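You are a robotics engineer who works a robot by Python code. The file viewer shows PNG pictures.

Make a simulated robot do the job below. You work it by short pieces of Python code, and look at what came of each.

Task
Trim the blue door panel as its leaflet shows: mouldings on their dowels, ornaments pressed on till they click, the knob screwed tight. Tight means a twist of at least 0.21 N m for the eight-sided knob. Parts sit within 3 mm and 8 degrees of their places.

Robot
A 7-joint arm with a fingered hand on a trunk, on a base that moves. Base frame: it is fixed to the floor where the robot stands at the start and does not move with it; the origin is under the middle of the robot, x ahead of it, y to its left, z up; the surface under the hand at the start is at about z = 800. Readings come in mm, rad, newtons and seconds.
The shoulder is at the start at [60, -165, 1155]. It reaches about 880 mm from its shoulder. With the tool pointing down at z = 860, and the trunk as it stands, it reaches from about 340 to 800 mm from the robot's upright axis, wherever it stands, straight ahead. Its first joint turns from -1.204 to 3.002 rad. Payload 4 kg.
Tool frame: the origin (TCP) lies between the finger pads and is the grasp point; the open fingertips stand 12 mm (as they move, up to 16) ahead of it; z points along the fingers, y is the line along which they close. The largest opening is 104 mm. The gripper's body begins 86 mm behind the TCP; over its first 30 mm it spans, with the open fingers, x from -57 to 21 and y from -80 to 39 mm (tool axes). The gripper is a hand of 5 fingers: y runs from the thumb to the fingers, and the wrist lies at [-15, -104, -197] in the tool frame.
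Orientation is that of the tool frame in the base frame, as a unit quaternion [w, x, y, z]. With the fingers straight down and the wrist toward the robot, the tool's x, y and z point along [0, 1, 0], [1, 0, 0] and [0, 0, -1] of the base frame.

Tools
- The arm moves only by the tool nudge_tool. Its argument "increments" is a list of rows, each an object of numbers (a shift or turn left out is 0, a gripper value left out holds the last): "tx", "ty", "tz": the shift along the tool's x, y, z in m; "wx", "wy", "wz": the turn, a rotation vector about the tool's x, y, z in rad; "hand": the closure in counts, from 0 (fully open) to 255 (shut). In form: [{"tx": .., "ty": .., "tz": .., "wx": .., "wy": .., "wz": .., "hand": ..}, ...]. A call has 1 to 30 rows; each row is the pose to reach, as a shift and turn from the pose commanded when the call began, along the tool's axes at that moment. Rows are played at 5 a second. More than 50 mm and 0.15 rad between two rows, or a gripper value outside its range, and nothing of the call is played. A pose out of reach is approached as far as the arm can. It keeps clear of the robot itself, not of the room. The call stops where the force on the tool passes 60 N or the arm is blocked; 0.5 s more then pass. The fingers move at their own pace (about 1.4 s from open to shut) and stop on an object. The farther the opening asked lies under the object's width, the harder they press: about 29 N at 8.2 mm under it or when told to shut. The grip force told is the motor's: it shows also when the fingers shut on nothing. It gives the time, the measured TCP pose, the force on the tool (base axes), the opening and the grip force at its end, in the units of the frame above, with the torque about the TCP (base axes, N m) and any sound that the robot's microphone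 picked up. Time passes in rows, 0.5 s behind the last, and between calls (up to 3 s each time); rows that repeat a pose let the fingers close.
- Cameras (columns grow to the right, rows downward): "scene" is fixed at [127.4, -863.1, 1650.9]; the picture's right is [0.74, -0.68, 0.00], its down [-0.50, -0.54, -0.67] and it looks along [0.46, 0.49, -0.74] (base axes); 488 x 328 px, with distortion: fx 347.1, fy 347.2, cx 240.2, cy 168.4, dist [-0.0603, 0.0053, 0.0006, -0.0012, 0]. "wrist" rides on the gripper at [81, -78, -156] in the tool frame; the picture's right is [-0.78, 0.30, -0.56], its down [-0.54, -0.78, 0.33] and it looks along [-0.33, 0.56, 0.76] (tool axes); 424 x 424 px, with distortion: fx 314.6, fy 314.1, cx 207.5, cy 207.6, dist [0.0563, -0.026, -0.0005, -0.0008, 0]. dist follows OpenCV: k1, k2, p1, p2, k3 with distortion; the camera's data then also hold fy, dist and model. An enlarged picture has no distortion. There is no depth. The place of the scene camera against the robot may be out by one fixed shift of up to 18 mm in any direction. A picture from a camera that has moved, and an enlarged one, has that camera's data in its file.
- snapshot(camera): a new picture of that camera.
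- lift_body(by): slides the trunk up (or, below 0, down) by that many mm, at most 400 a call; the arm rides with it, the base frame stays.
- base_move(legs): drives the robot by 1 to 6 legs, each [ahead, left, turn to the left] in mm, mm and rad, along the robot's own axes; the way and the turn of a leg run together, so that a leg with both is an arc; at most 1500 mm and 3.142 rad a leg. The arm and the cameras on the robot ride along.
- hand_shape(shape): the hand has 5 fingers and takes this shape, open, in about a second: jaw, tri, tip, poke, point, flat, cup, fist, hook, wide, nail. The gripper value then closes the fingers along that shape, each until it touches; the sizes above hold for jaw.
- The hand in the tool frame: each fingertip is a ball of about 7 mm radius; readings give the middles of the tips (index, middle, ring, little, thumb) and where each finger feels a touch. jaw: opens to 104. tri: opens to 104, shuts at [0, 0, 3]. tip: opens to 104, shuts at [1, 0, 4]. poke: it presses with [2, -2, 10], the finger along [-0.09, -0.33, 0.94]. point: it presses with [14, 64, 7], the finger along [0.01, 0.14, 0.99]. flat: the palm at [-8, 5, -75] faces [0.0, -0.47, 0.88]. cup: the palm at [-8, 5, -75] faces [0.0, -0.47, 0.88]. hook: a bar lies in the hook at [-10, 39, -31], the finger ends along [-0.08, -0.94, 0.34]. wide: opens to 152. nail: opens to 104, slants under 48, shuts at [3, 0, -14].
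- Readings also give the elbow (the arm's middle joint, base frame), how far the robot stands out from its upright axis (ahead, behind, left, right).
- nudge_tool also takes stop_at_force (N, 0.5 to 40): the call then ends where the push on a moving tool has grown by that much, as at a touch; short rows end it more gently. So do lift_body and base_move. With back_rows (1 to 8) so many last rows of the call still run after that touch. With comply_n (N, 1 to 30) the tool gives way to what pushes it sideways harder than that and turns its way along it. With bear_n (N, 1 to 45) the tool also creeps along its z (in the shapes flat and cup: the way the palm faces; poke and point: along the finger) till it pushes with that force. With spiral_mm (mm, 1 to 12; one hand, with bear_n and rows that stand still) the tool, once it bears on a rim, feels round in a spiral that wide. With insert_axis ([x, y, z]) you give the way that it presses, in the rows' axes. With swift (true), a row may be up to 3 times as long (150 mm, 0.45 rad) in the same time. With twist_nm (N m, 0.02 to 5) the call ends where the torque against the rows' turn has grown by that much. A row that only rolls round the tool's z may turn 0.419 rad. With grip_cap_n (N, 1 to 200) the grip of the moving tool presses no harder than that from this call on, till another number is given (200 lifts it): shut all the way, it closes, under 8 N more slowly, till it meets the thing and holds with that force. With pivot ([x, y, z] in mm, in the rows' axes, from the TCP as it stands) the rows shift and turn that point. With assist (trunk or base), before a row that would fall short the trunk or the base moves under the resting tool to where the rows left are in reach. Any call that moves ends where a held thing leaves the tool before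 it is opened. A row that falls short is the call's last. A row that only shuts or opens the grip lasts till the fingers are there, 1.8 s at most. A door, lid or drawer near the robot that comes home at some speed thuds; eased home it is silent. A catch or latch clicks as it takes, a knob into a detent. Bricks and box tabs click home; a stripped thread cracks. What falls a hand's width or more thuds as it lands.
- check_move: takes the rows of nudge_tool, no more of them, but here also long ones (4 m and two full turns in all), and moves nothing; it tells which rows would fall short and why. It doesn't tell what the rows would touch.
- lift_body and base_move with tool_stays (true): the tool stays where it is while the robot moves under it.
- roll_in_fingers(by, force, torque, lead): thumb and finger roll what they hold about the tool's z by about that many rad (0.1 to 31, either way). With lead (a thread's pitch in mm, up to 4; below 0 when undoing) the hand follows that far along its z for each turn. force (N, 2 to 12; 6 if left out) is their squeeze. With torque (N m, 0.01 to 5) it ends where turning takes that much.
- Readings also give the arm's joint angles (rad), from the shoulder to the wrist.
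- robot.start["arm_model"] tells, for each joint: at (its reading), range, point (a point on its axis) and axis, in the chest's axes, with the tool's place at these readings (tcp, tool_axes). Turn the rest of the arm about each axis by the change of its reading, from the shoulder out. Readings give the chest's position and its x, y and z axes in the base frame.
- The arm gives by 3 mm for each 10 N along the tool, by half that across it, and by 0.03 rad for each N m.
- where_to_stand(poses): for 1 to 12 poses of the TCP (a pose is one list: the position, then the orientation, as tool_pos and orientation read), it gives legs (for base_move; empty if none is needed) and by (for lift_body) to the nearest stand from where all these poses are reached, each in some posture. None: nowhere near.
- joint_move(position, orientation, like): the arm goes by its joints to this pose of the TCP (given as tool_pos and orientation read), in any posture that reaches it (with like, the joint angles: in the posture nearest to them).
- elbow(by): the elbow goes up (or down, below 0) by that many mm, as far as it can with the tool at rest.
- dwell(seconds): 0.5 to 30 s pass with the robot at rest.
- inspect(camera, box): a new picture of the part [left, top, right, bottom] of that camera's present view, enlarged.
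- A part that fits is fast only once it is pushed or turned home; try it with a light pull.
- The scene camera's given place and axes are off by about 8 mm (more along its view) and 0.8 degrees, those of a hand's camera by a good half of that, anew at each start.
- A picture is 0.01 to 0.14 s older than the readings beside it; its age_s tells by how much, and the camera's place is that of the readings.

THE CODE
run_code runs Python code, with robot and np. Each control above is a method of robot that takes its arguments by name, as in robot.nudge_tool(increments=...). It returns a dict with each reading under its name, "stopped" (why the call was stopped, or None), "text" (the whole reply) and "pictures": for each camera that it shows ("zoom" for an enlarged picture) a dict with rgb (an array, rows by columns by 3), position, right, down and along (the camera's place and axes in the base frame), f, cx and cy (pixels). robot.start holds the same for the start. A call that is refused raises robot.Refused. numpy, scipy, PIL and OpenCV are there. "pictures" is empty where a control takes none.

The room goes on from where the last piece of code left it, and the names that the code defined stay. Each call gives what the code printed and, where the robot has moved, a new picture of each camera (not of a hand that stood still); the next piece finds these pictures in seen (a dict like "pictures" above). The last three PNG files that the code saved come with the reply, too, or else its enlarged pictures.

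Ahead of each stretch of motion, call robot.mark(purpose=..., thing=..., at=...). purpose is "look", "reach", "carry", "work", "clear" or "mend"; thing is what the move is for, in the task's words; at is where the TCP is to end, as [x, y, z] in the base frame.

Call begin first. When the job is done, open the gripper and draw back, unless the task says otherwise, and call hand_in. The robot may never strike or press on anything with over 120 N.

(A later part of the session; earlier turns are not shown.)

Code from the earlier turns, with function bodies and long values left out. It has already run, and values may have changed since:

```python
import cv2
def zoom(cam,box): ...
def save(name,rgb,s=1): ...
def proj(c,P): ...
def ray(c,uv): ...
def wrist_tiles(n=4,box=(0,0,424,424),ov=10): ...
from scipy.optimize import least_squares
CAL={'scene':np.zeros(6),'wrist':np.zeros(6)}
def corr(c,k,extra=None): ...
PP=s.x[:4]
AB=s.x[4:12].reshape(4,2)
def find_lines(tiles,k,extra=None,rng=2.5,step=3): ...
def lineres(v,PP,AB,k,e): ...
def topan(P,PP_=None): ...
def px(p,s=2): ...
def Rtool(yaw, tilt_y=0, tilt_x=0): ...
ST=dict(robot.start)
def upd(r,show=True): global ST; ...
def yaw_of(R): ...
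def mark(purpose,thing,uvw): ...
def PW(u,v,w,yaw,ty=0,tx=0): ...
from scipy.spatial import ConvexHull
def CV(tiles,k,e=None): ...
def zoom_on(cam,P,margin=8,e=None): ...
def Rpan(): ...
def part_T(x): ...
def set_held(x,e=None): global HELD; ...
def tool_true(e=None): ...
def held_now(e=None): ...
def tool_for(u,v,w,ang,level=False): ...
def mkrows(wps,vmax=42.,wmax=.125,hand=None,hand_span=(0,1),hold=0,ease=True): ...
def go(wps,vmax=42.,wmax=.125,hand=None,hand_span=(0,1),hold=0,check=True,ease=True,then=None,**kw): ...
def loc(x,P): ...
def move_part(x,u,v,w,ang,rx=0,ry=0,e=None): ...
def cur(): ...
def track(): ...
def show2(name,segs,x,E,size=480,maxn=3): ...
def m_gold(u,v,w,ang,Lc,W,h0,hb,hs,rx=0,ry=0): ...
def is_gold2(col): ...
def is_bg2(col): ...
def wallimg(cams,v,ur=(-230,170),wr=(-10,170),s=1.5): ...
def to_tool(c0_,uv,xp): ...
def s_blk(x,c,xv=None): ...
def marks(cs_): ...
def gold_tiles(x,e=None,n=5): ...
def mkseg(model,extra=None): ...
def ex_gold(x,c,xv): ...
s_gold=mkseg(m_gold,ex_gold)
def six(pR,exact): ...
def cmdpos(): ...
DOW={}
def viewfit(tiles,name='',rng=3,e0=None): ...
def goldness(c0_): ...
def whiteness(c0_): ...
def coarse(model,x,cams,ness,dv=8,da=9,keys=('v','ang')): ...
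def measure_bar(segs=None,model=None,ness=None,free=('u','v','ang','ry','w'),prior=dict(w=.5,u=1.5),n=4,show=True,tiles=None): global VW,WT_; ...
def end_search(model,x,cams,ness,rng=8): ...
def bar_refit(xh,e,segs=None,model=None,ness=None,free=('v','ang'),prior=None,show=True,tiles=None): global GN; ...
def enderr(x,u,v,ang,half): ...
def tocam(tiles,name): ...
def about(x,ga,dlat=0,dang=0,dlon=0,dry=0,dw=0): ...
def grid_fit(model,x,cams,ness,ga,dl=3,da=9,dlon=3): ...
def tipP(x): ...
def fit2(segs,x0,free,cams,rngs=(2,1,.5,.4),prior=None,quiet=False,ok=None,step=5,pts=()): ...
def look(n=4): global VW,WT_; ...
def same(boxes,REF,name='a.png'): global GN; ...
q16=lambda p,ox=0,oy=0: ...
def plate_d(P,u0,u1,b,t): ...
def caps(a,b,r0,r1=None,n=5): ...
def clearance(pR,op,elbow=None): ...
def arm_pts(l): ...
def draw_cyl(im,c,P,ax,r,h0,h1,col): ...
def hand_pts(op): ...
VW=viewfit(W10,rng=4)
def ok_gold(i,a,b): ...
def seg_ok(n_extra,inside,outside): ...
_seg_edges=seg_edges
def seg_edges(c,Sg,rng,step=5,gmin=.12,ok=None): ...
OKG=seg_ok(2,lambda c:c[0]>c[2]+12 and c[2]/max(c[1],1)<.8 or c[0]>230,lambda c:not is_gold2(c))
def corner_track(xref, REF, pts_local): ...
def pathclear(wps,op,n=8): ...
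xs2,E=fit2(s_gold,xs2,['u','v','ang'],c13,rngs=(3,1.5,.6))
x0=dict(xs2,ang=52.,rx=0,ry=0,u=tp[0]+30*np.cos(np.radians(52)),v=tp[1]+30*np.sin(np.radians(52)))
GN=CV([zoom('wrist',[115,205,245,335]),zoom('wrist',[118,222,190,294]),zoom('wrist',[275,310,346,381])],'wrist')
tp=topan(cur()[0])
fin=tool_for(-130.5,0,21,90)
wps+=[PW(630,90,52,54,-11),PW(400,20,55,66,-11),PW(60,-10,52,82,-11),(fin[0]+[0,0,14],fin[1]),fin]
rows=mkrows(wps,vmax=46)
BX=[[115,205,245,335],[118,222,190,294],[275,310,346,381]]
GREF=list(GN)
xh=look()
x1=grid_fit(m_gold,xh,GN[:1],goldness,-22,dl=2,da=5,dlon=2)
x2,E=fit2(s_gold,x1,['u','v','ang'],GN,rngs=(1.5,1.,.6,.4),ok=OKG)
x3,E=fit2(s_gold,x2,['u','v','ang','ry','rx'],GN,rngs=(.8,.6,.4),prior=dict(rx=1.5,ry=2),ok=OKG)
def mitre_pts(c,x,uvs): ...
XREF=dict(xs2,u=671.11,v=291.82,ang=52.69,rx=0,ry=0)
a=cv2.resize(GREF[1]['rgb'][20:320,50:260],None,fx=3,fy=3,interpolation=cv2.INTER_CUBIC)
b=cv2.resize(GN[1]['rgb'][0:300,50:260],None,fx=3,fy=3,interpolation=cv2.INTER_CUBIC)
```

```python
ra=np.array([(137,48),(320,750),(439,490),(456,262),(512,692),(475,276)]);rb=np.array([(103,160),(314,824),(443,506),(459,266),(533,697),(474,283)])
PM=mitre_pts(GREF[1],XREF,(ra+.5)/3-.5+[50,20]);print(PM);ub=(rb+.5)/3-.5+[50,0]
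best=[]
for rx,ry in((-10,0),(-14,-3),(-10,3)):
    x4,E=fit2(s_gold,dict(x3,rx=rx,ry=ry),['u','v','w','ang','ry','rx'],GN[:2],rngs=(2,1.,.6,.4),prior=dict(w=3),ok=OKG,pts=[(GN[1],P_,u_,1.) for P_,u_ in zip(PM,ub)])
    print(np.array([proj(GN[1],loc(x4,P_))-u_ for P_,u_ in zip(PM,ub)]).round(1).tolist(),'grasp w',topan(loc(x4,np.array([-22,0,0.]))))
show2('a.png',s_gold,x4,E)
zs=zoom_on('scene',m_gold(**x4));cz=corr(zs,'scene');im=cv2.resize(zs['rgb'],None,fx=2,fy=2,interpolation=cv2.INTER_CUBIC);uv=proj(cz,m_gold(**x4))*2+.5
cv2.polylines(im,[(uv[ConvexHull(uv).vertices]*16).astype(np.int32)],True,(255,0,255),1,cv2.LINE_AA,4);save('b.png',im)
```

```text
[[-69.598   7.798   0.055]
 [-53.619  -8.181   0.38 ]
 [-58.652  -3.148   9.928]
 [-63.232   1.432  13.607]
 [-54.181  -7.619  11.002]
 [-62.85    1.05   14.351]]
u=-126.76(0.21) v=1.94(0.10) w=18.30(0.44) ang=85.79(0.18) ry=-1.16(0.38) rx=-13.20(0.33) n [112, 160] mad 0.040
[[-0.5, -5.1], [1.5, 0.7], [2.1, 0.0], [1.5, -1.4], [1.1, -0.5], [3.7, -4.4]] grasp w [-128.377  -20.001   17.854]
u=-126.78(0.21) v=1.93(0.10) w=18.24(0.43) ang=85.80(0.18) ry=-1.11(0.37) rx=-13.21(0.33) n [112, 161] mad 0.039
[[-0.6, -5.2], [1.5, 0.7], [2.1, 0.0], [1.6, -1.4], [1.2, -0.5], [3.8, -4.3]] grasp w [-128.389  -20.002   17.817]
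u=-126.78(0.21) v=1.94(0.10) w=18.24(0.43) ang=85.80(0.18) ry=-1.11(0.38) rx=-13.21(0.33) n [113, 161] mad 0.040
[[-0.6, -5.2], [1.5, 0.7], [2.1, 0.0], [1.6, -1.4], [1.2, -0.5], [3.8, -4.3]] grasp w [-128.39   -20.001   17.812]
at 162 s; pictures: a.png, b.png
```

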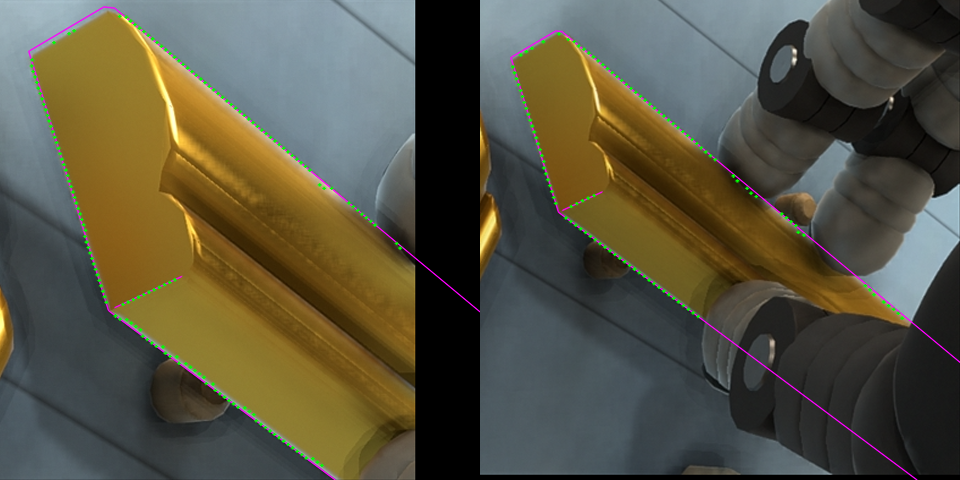

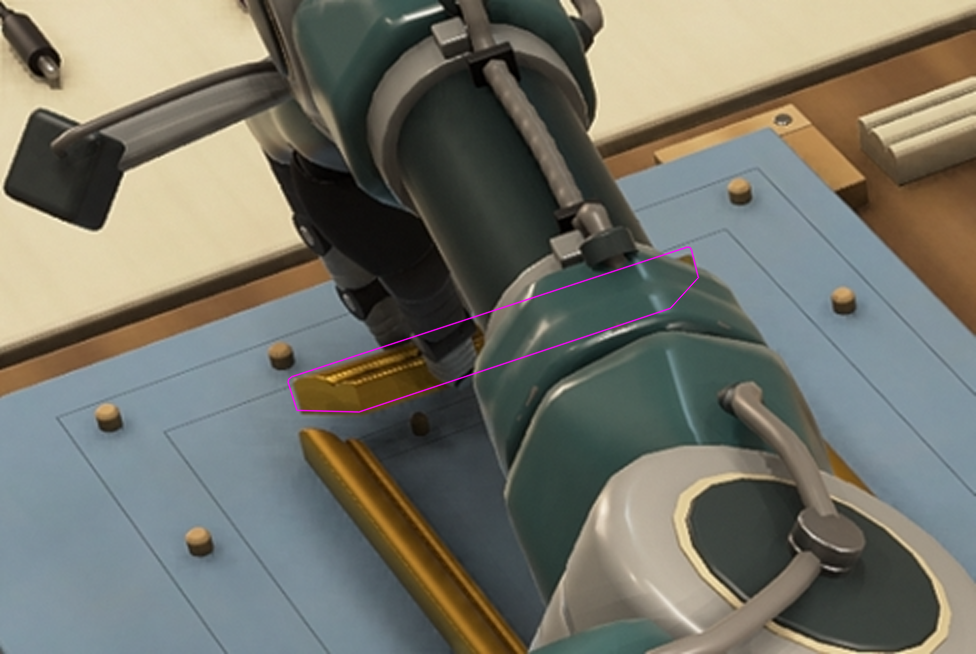

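```python
def scene_cam(zs):
    v={'k':'scene','cam':zs,'obs':find_lines([zs],'scene',rng=2)}
    def f(e): q=lineres(v,PP,AB,CAL['scene'],e)/.1;return np.r_[np.sign(q)*np.sqrt(2*np.log1p(q*q/2))*.5,e/np.r_[1,1,1,.001,.001,.001]]
    e=least_squares(f,np.zeros(6),x_scale='jac').x;print('scene lines',len(v['obs']),'mad %.3f'%np.median(np.abs(lineres(v,PP,AB,CAL['scene'],e))),e*[1,1,1,1e3,1e3,1e3]);return CV([zs],'scene',e)[0]
cz=scene_cam(zs)
PTS=[(GN[1],P_,u_,1.) for P_,u_ in zip(PM,ub)]+[(cz,[69.8,8,11.3],px((692,256)),2.),(cz,PM[1],px((358,411)),1.),(cz,PM[0],px((298,411)),1.)]
x5,E=fit2(s_gold,x4,['u','v','w','ang','ry','rx'],GN[:2]+[cz],rngs=(1.,.6,.5),prior=dict(w=3),ok=OKG,pts=PTS)
print([((proj(c_,loc(x5,np.array(P_)))-u_)).round(1).tolist() for c_,P_,u_,_ in PTS[-3:]])
set_held(x5,VW['e']);p,R=tool_true(VW['e']);pp,Rp=part_T(x5);print('tips in bar frame',((p+np.array(ST['fingertips'])[[0,1,4]]@R.T-pp)@Rp).round(1))
t=move_part(x5,-130,0,17,90);print(topan(t[0]),(Rpan().T@t[1]).round(2))
go([t,move_part(x5,-127.3,0,0,90)],check='only')
```

```text
scene lines 229 mad 0.048 [-1.005  0.663 -0.992  0.287  0.953  0.188]
u=-127.71(0.10) v=2.43(0.06) w=15.28(0.12) ang=86.17(0.07) ry=0.64(0.07) rx=-13.79(0.28) n [116, 175, 21] mad 0.085
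[[-0.3, -0.1], [1.0, 0.3], [0.0, -0.2]]
in hand [-18.56  -7.12  19.42] [-14.34  11.68 176.82]
tips in bar frame [[-31.2  13.2  12.2]
 [-11.9   8.3  16.9]
 [-21.1 -12.7   9.1]]
[-130.798  -22.9     33.491] [[ 0.01 -0.97 -0.24]
 [-0.98 -0.06  0.2 ]
 [-0.21  0.24 -0.95]]
5 every row is in reach
at 162 s; pictures: scene, wrist
```

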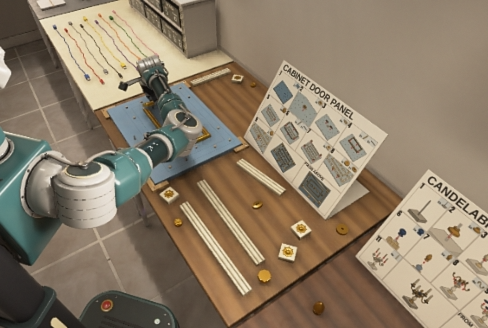

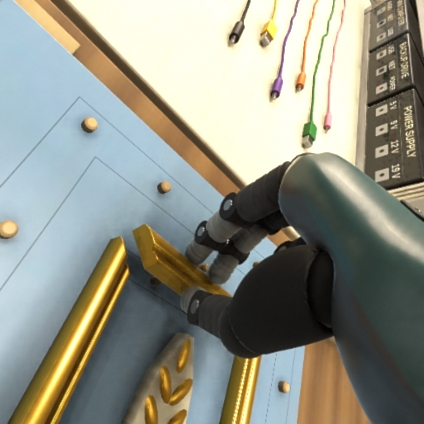

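```python
import inspect as _i
print(x5,BX,PM,type(GN),len(GN))
W14=wrist_tiles(1) if False else None
sn=robot.snapshot(camera='wrist')['pictures']['wrist'];save('a.png',sn['rgb'],2)
sc=robot.snapshot(camera='scene')['pictures']['scene'];save('b.png',sc['rgb'],2)
```

```text
{'W': 16.05, 'h0': 10.0, 'hb': 2.9, 'hs': 1.5, 'u': -127.71349285850445, 'v': 2.4273672667182535, 'w': 15.280509727332866, 'ang': 86.17308076646641, 'Lc': 61.8, 'rx': -13.791767022701546, 'ry': 0.6388484038849891} [[115, 205, 245, 335], [118, 222, 190, 294], [275, 310, 346, 381]] [[-69.598   7.798   0.055]
 [-53.619  -8.181   0.38 ]
 [-58.652  -3.148   9.928]
 [-63.232   1.432  13.607]
 [-54.181  -7.619  11.002]
 [-62.85    1.05   14.351]] <class 'list'> 3
at 162 s; pictures: a.png, b.png
```

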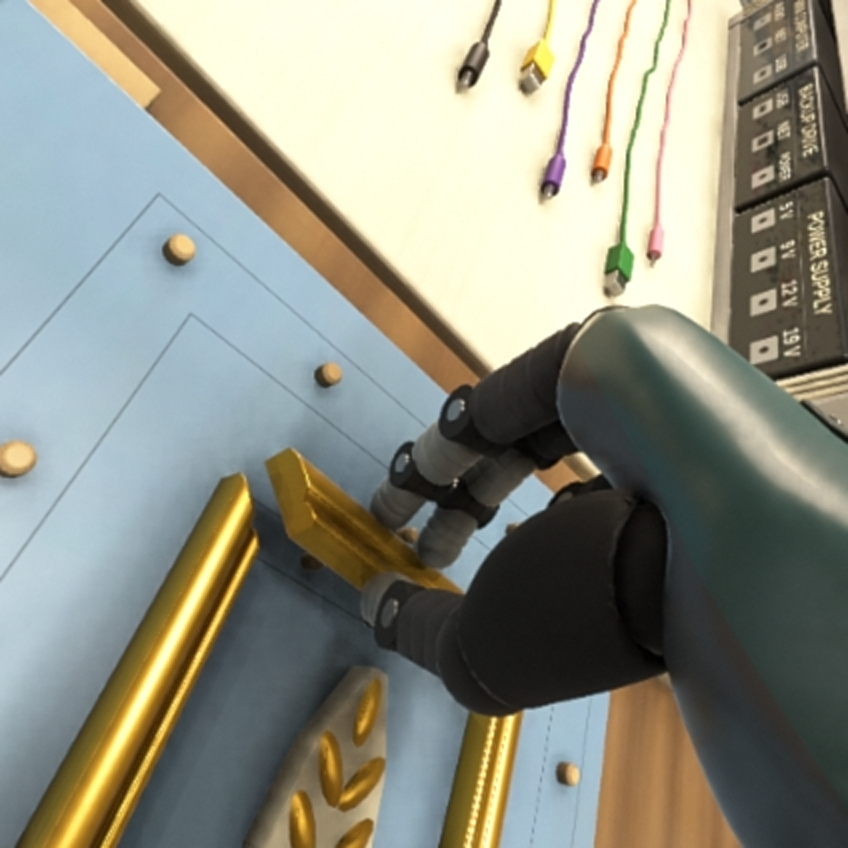

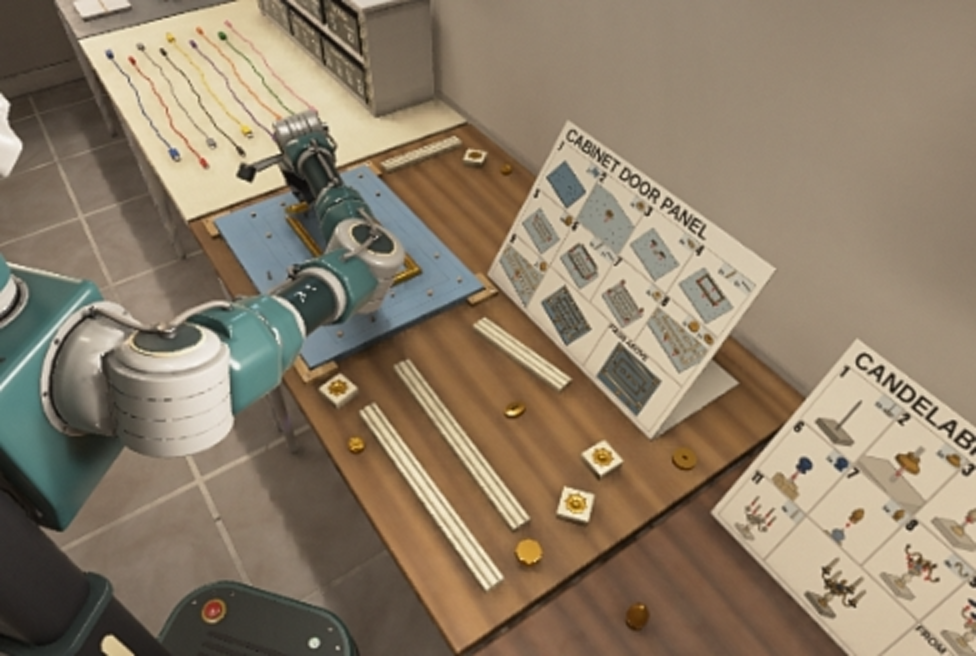

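```python
for k in ('gl1-1','gl-1-1'): DOW.pop(k,None)
upd(ST)
T=move_part(x5,-130,0,17,90)
print(topan(T[0]),yaw_of(T[1]),np.degrees((Rtool(yaw_of(T[1])).T@T[1])[:2,2]))
GP=GN;xp=dict(x5)
mark('carry','gold moulding',[-127.3,0,8])
go([T],vmax=8,wmax=.08,hold=1,stop_at_force=4)
xh=look()
same(BX,GP)
```

```text
t=161.6 pan [-133.79  -19.86   31.05] yaw 89.39 tilt [-10.93   0.03] F [0.0, -0.1, 1.1] T [0.04, 0.03, -0.02] w 7.2 g 11.2 stop: None
   > touch: [[9.0, 5.1, 5.1], [-12.4, 3.5, 9.7], -, -, [-0.1, -11.2, 4.5]]
   > joints allow a turn about the tool's z of: [1.745, -0.524]
[-130.798  -22.9     33.491] 93.31282486363023 [-12.324  13.318]
t=163.1 pan [-129.78  -22.9    36.32] yaw 93.43 tilt [-12.35  13.16] F [0.0, 0.0, 0.0] T [0.01, -0.01, 0.0] w 7.5 g 11.7 stop: None
   > touch: [[9.2, 5.4, 5.0], [-12.9, 4.4, 10.6], -, -, [0.4, -10.6, 4.3]]
   > joints allow a turn about the tool's z of: [2.269, -1.047]
view: lines 205 mad 0.050 dowels 5 mad 0.127 e [-0.3 -0.5  1.3 -0.8  0.7 -0. ] sd tcp [0.06 0.03 0.06]
{'u': -128.8, 'v': -0.21, 'w': 19.5, 'ang': 90.17, 'rx': -0.08, 'ry': -0.03}
at 163 s; pictures: scene, wrist, a.png
```

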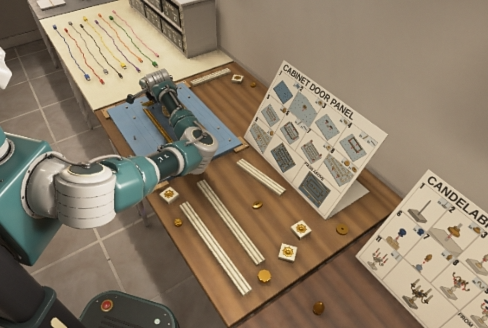

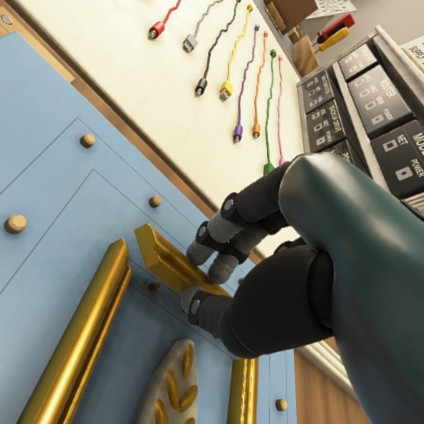

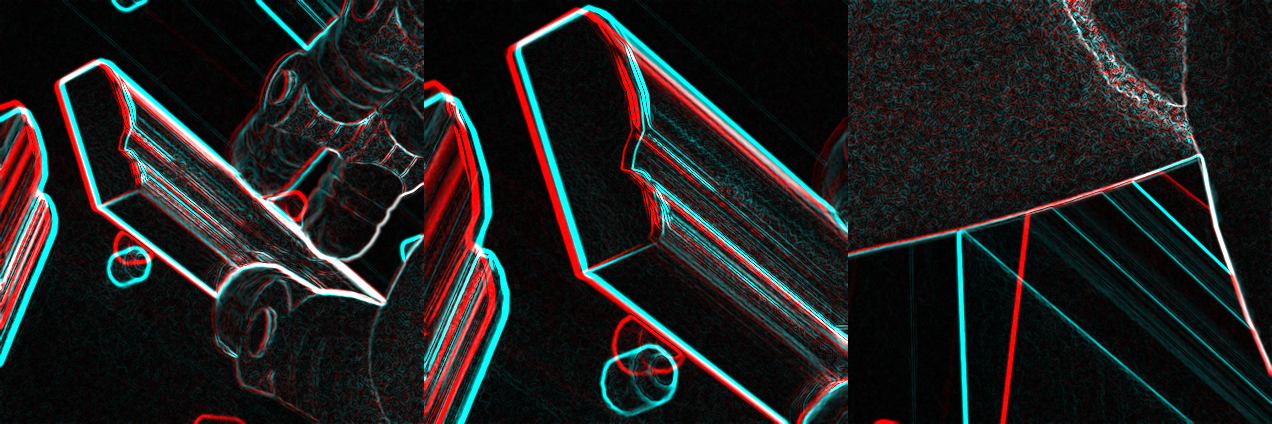

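```python
print(type(fin),[ (type(p[0]),p[1],p[2],p[3]) for p in PTS])
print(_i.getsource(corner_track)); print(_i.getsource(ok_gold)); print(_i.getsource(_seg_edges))
xh=held_now(VW['e'])
zs=zoom_on('scene',m_gold(**xh),margin=14)
cs=scene_cam(zs)
im=cs['rgb'].copy();im=cv2.resize(im,None,fx=2,fy=2,interpolation=cv2.INTER_CUBIC)
uv=proj(cs,m_gold(**xh))*2+.5;hv=ConvexHull(uv).vertices
im2=im.copy();cv2.polylines(im2,[(uv[hv]*16).astype(np.int32)],True,(255,0,255),1,cv2.LINE_AA,4)
save('a.png',im2)
ims=[]
for g in GN[:2]:
    a=cv2.resize(g['rgb'],None,fx=1.5,fy=1.5,interpolation=cv2.INTER_CUBIC)
    for s_ in s_gold(xh,g):
        q=(proj(g,s_)*1.5+.25)*16;cv2.line(a,tuple(q[0].astype(int).tolist()),tuple(q[1].astype(int).tolist()),(255,0,255),1,cv2.LINE_AA,4)
    for q in proj(g,loc(xh,PM))*1.5+.25: cv2.circle(a,(int(q[0]*16),int(q[1]*16)),40,(0,255,0),1,cv2.LINE_AA,4)
    ims.append(a)
save('b.png',np.hstack(ims))
```

```text
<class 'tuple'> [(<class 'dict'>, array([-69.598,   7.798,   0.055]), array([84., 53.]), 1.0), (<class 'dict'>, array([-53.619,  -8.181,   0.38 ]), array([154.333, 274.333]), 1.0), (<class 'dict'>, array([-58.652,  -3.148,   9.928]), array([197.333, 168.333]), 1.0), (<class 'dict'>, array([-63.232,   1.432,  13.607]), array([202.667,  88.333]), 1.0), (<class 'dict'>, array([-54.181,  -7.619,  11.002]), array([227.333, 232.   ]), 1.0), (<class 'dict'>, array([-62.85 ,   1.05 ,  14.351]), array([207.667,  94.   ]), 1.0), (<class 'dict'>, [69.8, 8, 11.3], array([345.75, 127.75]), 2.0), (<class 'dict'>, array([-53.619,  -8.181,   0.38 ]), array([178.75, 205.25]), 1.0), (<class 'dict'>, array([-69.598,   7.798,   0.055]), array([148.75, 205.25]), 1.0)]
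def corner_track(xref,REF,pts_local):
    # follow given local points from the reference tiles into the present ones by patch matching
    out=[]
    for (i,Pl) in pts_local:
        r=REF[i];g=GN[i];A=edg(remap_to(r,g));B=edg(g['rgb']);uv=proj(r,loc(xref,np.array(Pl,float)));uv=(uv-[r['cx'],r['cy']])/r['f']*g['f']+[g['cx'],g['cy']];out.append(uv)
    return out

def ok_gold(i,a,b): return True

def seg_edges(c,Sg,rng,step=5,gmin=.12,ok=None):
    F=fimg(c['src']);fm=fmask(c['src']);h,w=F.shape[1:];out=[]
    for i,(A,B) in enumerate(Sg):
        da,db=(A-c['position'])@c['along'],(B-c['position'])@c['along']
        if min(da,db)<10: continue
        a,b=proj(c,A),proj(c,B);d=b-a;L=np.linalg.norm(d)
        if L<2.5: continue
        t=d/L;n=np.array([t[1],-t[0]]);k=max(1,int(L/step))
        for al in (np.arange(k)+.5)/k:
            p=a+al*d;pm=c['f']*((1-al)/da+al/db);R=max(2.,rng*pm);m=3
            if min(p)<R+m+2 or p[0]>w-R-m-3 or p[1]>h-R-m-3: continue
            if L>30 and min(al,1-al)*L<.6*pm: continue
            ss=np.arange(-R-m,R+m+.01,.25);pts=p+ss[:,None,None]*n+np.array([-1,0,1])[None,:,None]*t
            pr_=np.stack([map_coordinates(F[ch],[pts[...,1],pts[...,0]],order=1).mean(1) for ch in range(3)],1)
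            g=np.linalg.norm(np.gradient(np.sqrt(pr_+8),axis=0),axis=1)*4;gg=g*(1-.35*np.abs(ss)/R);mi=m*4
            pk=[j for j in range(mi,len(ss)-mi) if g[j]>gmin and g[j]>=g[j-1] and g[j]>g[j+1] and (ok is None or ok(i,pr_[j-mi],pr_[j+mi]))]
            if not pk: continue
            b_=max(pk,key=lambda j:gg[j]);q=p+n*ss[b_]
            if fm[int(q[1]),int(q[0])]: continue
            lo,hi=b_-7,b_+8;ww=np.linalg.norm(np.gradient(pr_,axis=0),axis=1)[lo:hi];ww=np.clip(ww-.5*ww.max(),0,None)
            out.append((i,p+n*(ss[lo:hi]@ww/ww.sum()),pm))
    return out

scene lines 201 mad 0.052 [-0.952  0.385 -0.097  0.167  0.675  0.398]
at 163 s; pictures: a.png, b.png
```

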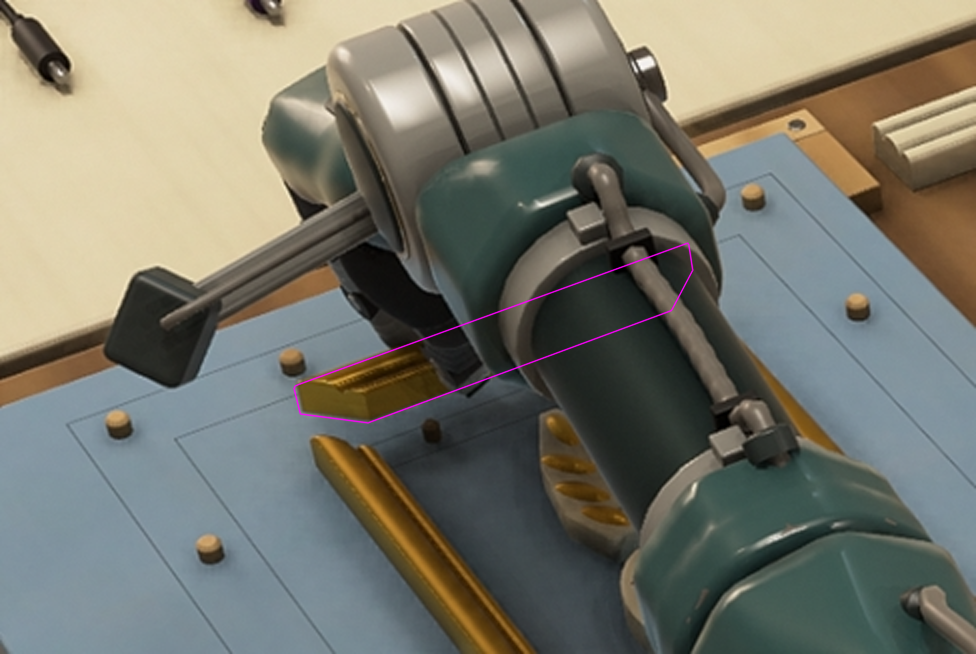

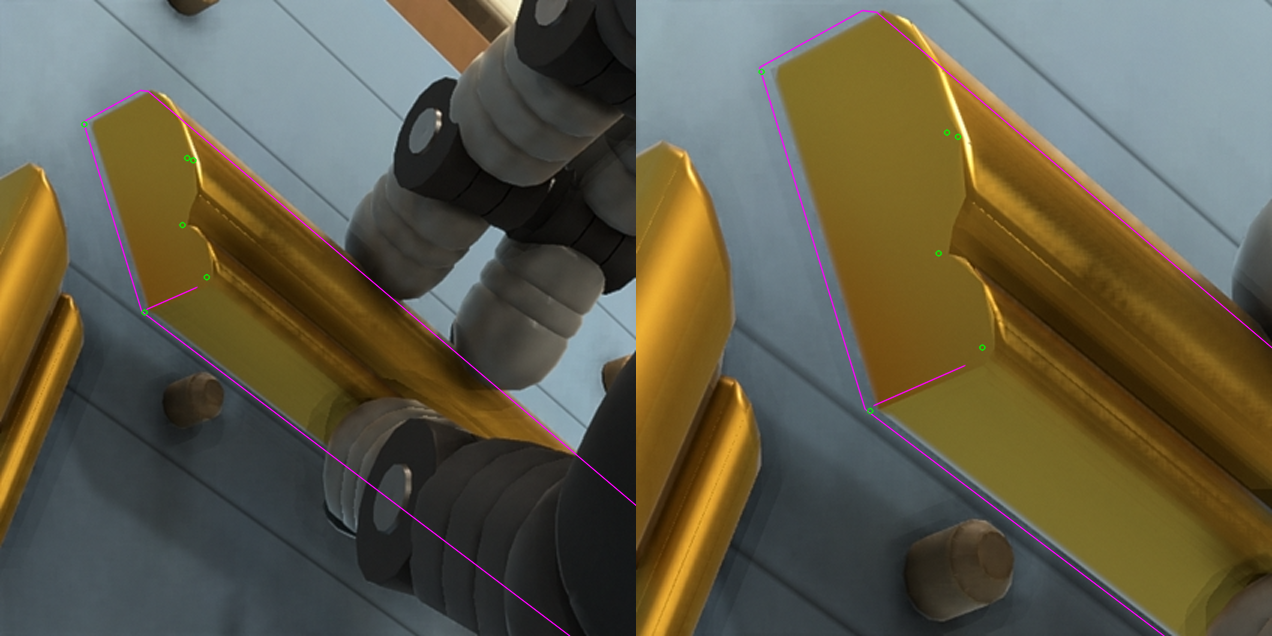

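```python
def gridimg(rgb,box,s,step=10):
    x0,y0,x1,y1=box;M=np.array([[s,0,-x0*s],[0,s,-y0*s]],float);im=cv2.warpAffine(rgb,M,(int((x1-x0)*s),int((y1-y0)*s)),flags=cv2.INTER_CUBIC)
    for x in range((x0//step+1)*step,x1,step):
        cv2.line(im,(int((x-x0)*s),0),(int((x-x0)*s),8),(255,0,0),1);cv2.putText(im,str(x),(int((x-x0)*s)-10,20),0,.35,(255,0,0),1)
    for y in range((y0//step+1)*step,y1,step):
        cv2.line(im,(0,int((y-y0)*s)),(8,int((y-y0)*s)),(255,0,0),1);cv2.putText(im,str(y),(10,int((y-y0)*s)+4),0,.35,(255,0,0),1)
    return im
save('a.png',np.hstack([gridimg(GP[1]['rgb'],(60,0,280,300),3,20),gridimg(GN[1]['rgb'],(60,0,280,300),3,20)]))
save('b.png',gridimg(cs['rgb'],(130,160,250,240),8))
```

```text
at 163 s; pictures: a.png, b.png
```

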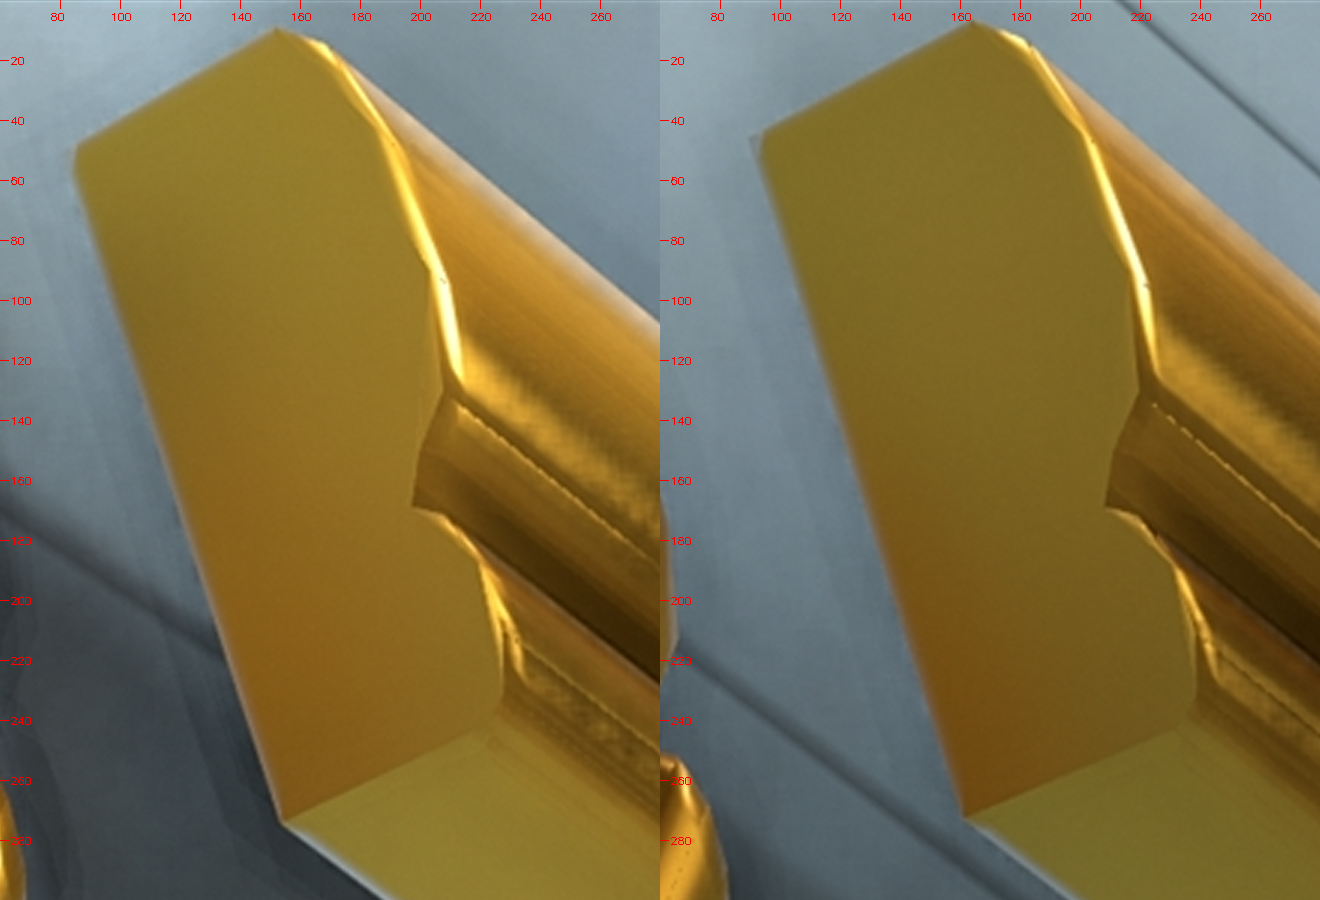

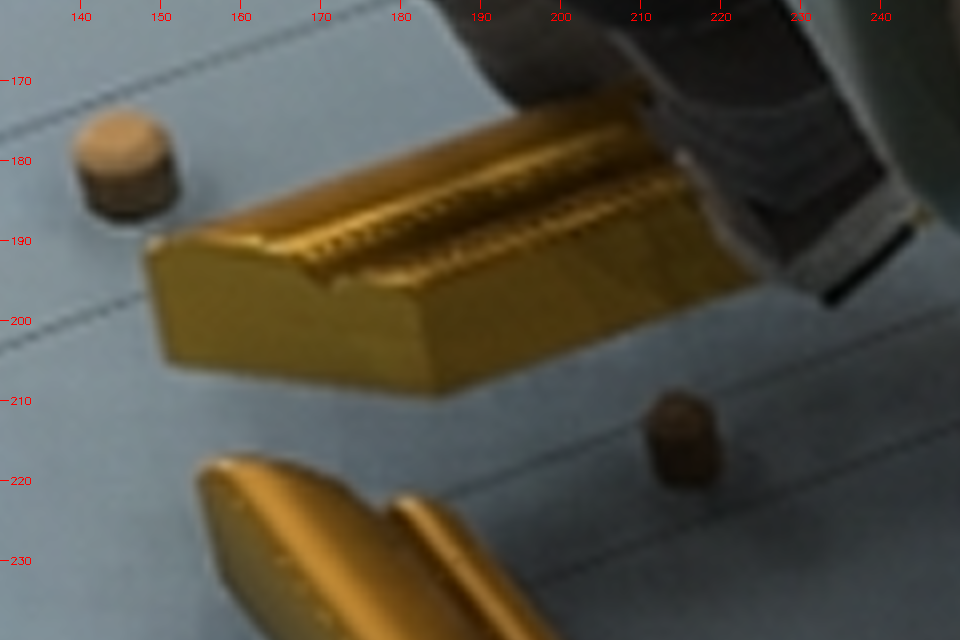

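```python
uvs=[(92.5,48),(160.7,272.7),(208.3,168.3),(216.7,89),(238.7,231),(222,95)]
PTS=[(GN[1],PM[i],np.array(uvs[i]),1.) for i in range(6)]+[(cs,PM[1],np.array([184.5,209.9]),1.),(cs,PM[0],np.array([150.75,205.5]),1.)]
x6,E=fit2(s_gold,xh,['u','v','w','ang','rx','ry'],GN[:2]+[cs],rngs=(1.2,.7,.5),pts=PTS,ok=OKG)
show2('a.png',s_gold,x6,E)
for c,Pl,uv,wt in PTS: print((proj(c,loc(x6,np.array(Pl)))-uv).round(1))
x6b,E=fit2(s_gold,x6,['u','v','w','ang','rx','ry'],GN[:2],rngs=(.7,.5),pts=PTS,ok=OKG,step=15)
```

```text
u=-129.14(0.22) v=0.68(0.06) w=19.52(0.25) ang=90.00(0.20) rx=0.09(0.25) ry=0.01(0.23) n [115, 172, 24] mad 0.038
[0.2 0.7]
[3.4 1.5]
[1.7 1.4]
[-0.9  0.6]
[0.1 1.4]
[ 1.1 -2.6]
[ 0.1 -0.3]
[ 0.3 -0. ]
u=-129.33(0.38) v=0.63(0.11) w=19.29(0.43) ang=90.13(0.29) rx=0.35(0.34) ry=0.20(0.33) n [39, 58] mad 0.056
at 163 s; pictures: a.png
```

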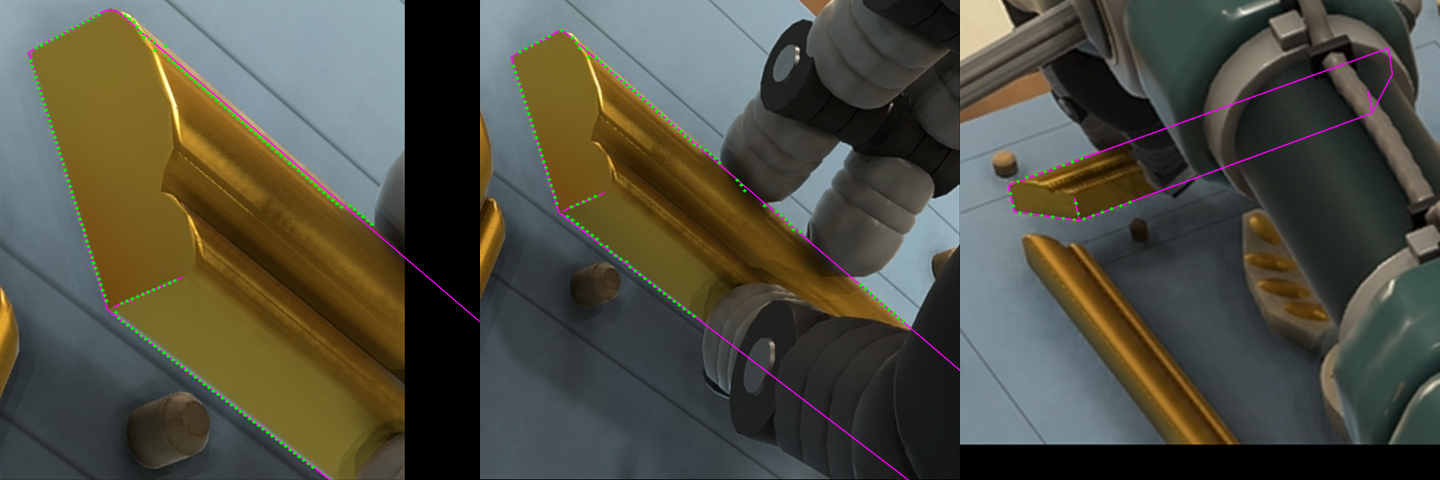

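```python
set_held(x6,VW['e']);GP=GN;xp=dict(x6)
go([move_part(x6,-129.2,0.1,13,90),move_part(x6,-128.9,0,8.5,90)],vmax=4,check=False,hold=1,stop_at_force=2.5)
xh=look();same(BX,GP)
zs=zoom_on('scene',m_gold(**xh),margin=14);cs=scene_cam(zs)
x7,E=fit2(s_gold,xh,['u','v','w','ang','rx','ry'],GN[:2]+[cs],rngs=(1.,.6,.5),ok=OKG,prior=dict(u=1,v=1,w=1,ang=.5,rx=1,ry=.5))
show2('b.png',s_gold,x7,E)
```

```text
in hand [-19.43  -6.84  19.67] [-14.21  11.67 176.64]
t=165.1 pan [-129.47  -24.17   27.19] yaw 93.38 tilt [-12.26  13.23] F [1.2, -0.3, 0.9] T [0.03, 0.0, -0.07] w 6.8 g 11.8 stop: stopped in row 6: the force on the tool changed by as much as was asked; the commanded pose now lies on the row's line, as far along as the tool got
   > touch: [[8.9, 4.5, 6.4], [-4.1, 4.3, 10.9], -, -, [0.0, -10.3, 4.7]]
   > joints allow a turn about the tool's z of: [2.269, -1.047]
   > stopped in row 6: the force on the tool changed by as much as was asked; the commanded pose now lies on the row's line, as far along as the tool got
view: lines 174 mad 0.043 dowels 4 mad 0.133 e [-0.9 -0.9  2.  -3.6  1.4 -1.5] sd tcp [0.08 0.03 0.06]
{'u': -129.09, 'v': -0.44, 'w': 9.69, 'ang': 89.88, 'rx': 0.04, 'ry': -0.01}
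scene lines 215 mad 0.053 [-0.698  0.139 -0.859 -0.056  0.664  0.471]
u=-128.28(0.27) v=-0.81(0.10) w=10.62(0.29) ang=90.64(0.22) rx=0.25(0.54) ry=0.20(0.25) n [91, 134, 12] mad 0.047
at 165 s; pictures: scene, wrist, a.png, b.png
```

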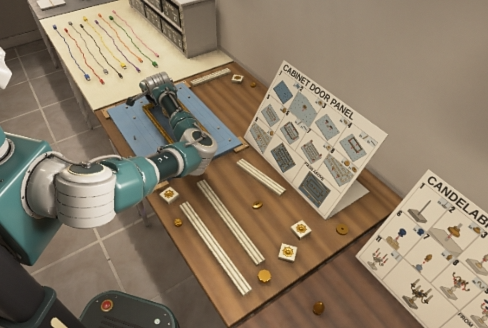

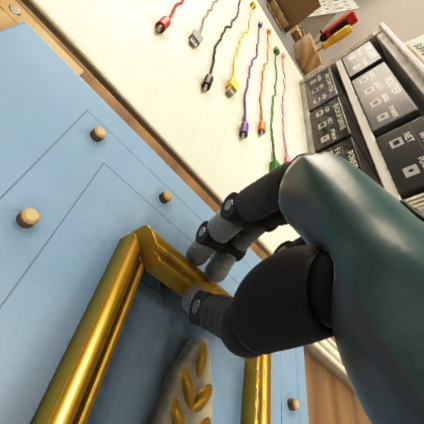

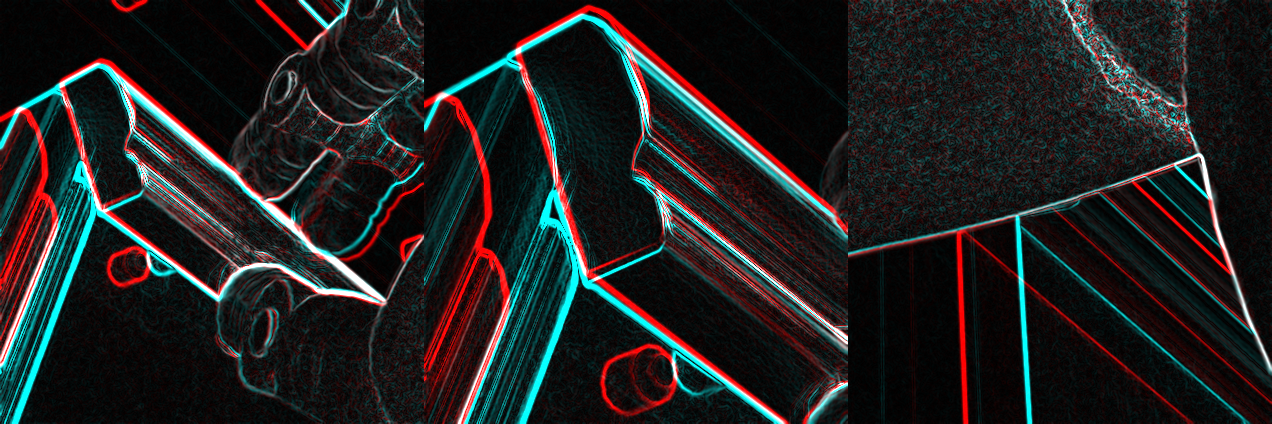

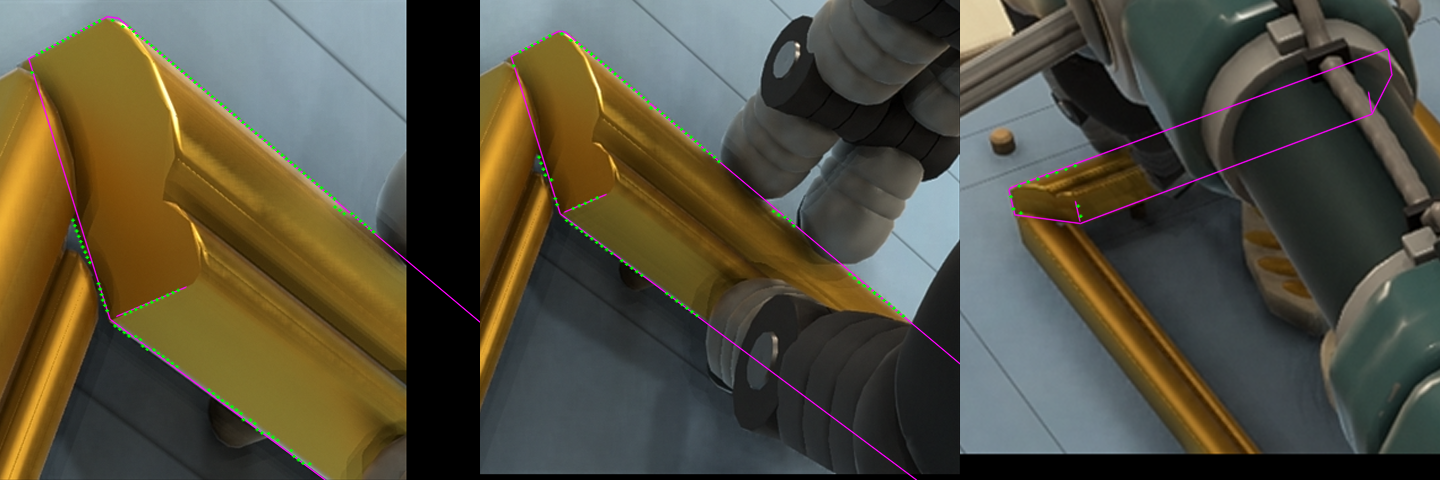

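```python
x7=dict(x7,u=-128.6,v=-.65,w=10.2,ang=90.4,rx=.1,ry=.1)
set_held(x7,VW['e']);GP=GN;track()
go([move_part(x7,-128.2,0.0,8.8,90.1),move_part(x7,-127.6,0.1,6.5,90.1)],vmax=2.5,check=False,hold=1,stop_at_force=4)
xh=look();same(BX,GP)
zs=zoom_on('scene',m_gold(**xh),margin=14);cs=scene_cam(zs)
x8,E=fit2(s_gold,xh,['u','v','w','ang','rx','ry'],GN[:2]+[cs],rngs=(.8,.5,.4),ok=OKG,prior=dict(u=1,v=1,w=1,ang=.5,rx=1,ry=.5))
show2('b.png',s_gold,x8,E)
```

```text
in hand [-19.32  -7.18  19.02] [-14.05  11.91 177.13]
true-cmd [-0.3   1.99 -1.53] [-1.7 -3.4 -2.8]
t=166.4 pan [-129.86  -24.81   22.44] yaw 93.48 tilt [-12.18  13.19] F [0.1, -0.2, 0.6] T [-0.02, 0.0, -0.01] w 7.0 g 11.8 stop: None
   > touch: [[9.5, 3.9, 8.6], [-8.1, 5.5, 12.5], -, -, [0.0, -9.3, 5.6]]
   > joints allow a turn about the tool's z of: [2.269, -1.047]
view: lines 175 mad 0.047 dowels 4 mad 0.121 e [-0.2  0.   1.2 -3.2  2.4 -1. ] sd tcp [0.07 0.02 0.05]
{'u': -128.0, 'v': -0.61, 'w': 6.18, 'ang': 90.51, 'rx': 0.11, 'ry': 0.16}
scene lines 206 mad 0.057 [-0.728  0.197 -0.419  0.044  0.578  0.532]
u=-127.78(0.45) v=-0.46(0.16) w=4.99(0.39) ang=90.42(0.36) rx=-1.14(0.88) ry=-0.01(0.39) n [27, 50, 11] mad 0.108
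at 166 s; pictures: scene, wrist, a.png, b.png
```

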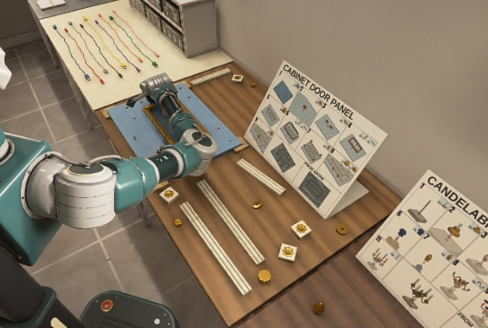

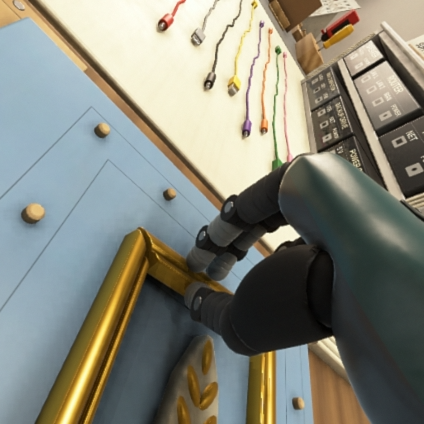

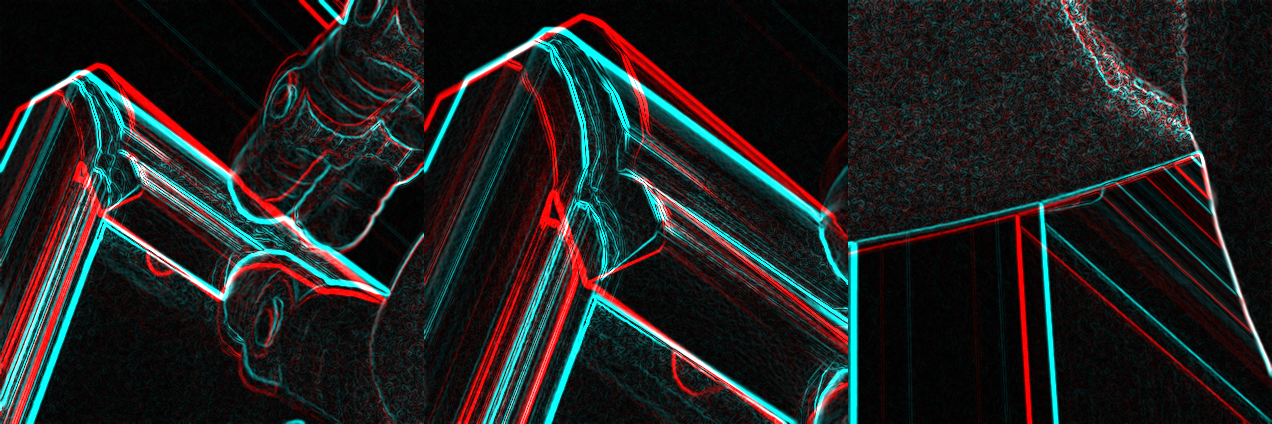

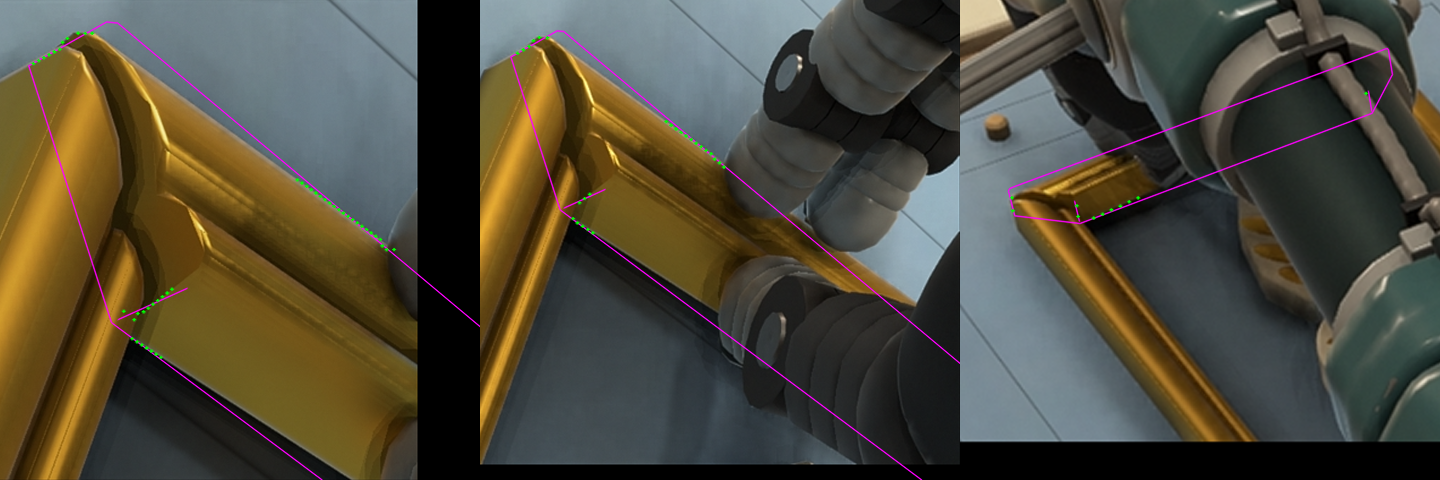

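```python
save('a.png',np.hstack([gridimg(GN[1]['rgb'],(60,0,280,340),3,20),gridimg(GN[0]['rgb'],(40,40,424,424),2.656,20)[:1020]]) if False else gridimg(GN[1]['rgb'],(60,0,300,340),3,20))
save('b.png',GN[0]['rgb'],2)
z2=zoom('scene',[120,80,200,134]);save('c.png',z2['rgb'],2)
```

```text
at 166 s; pictures: a.png, b.png, c.png
```

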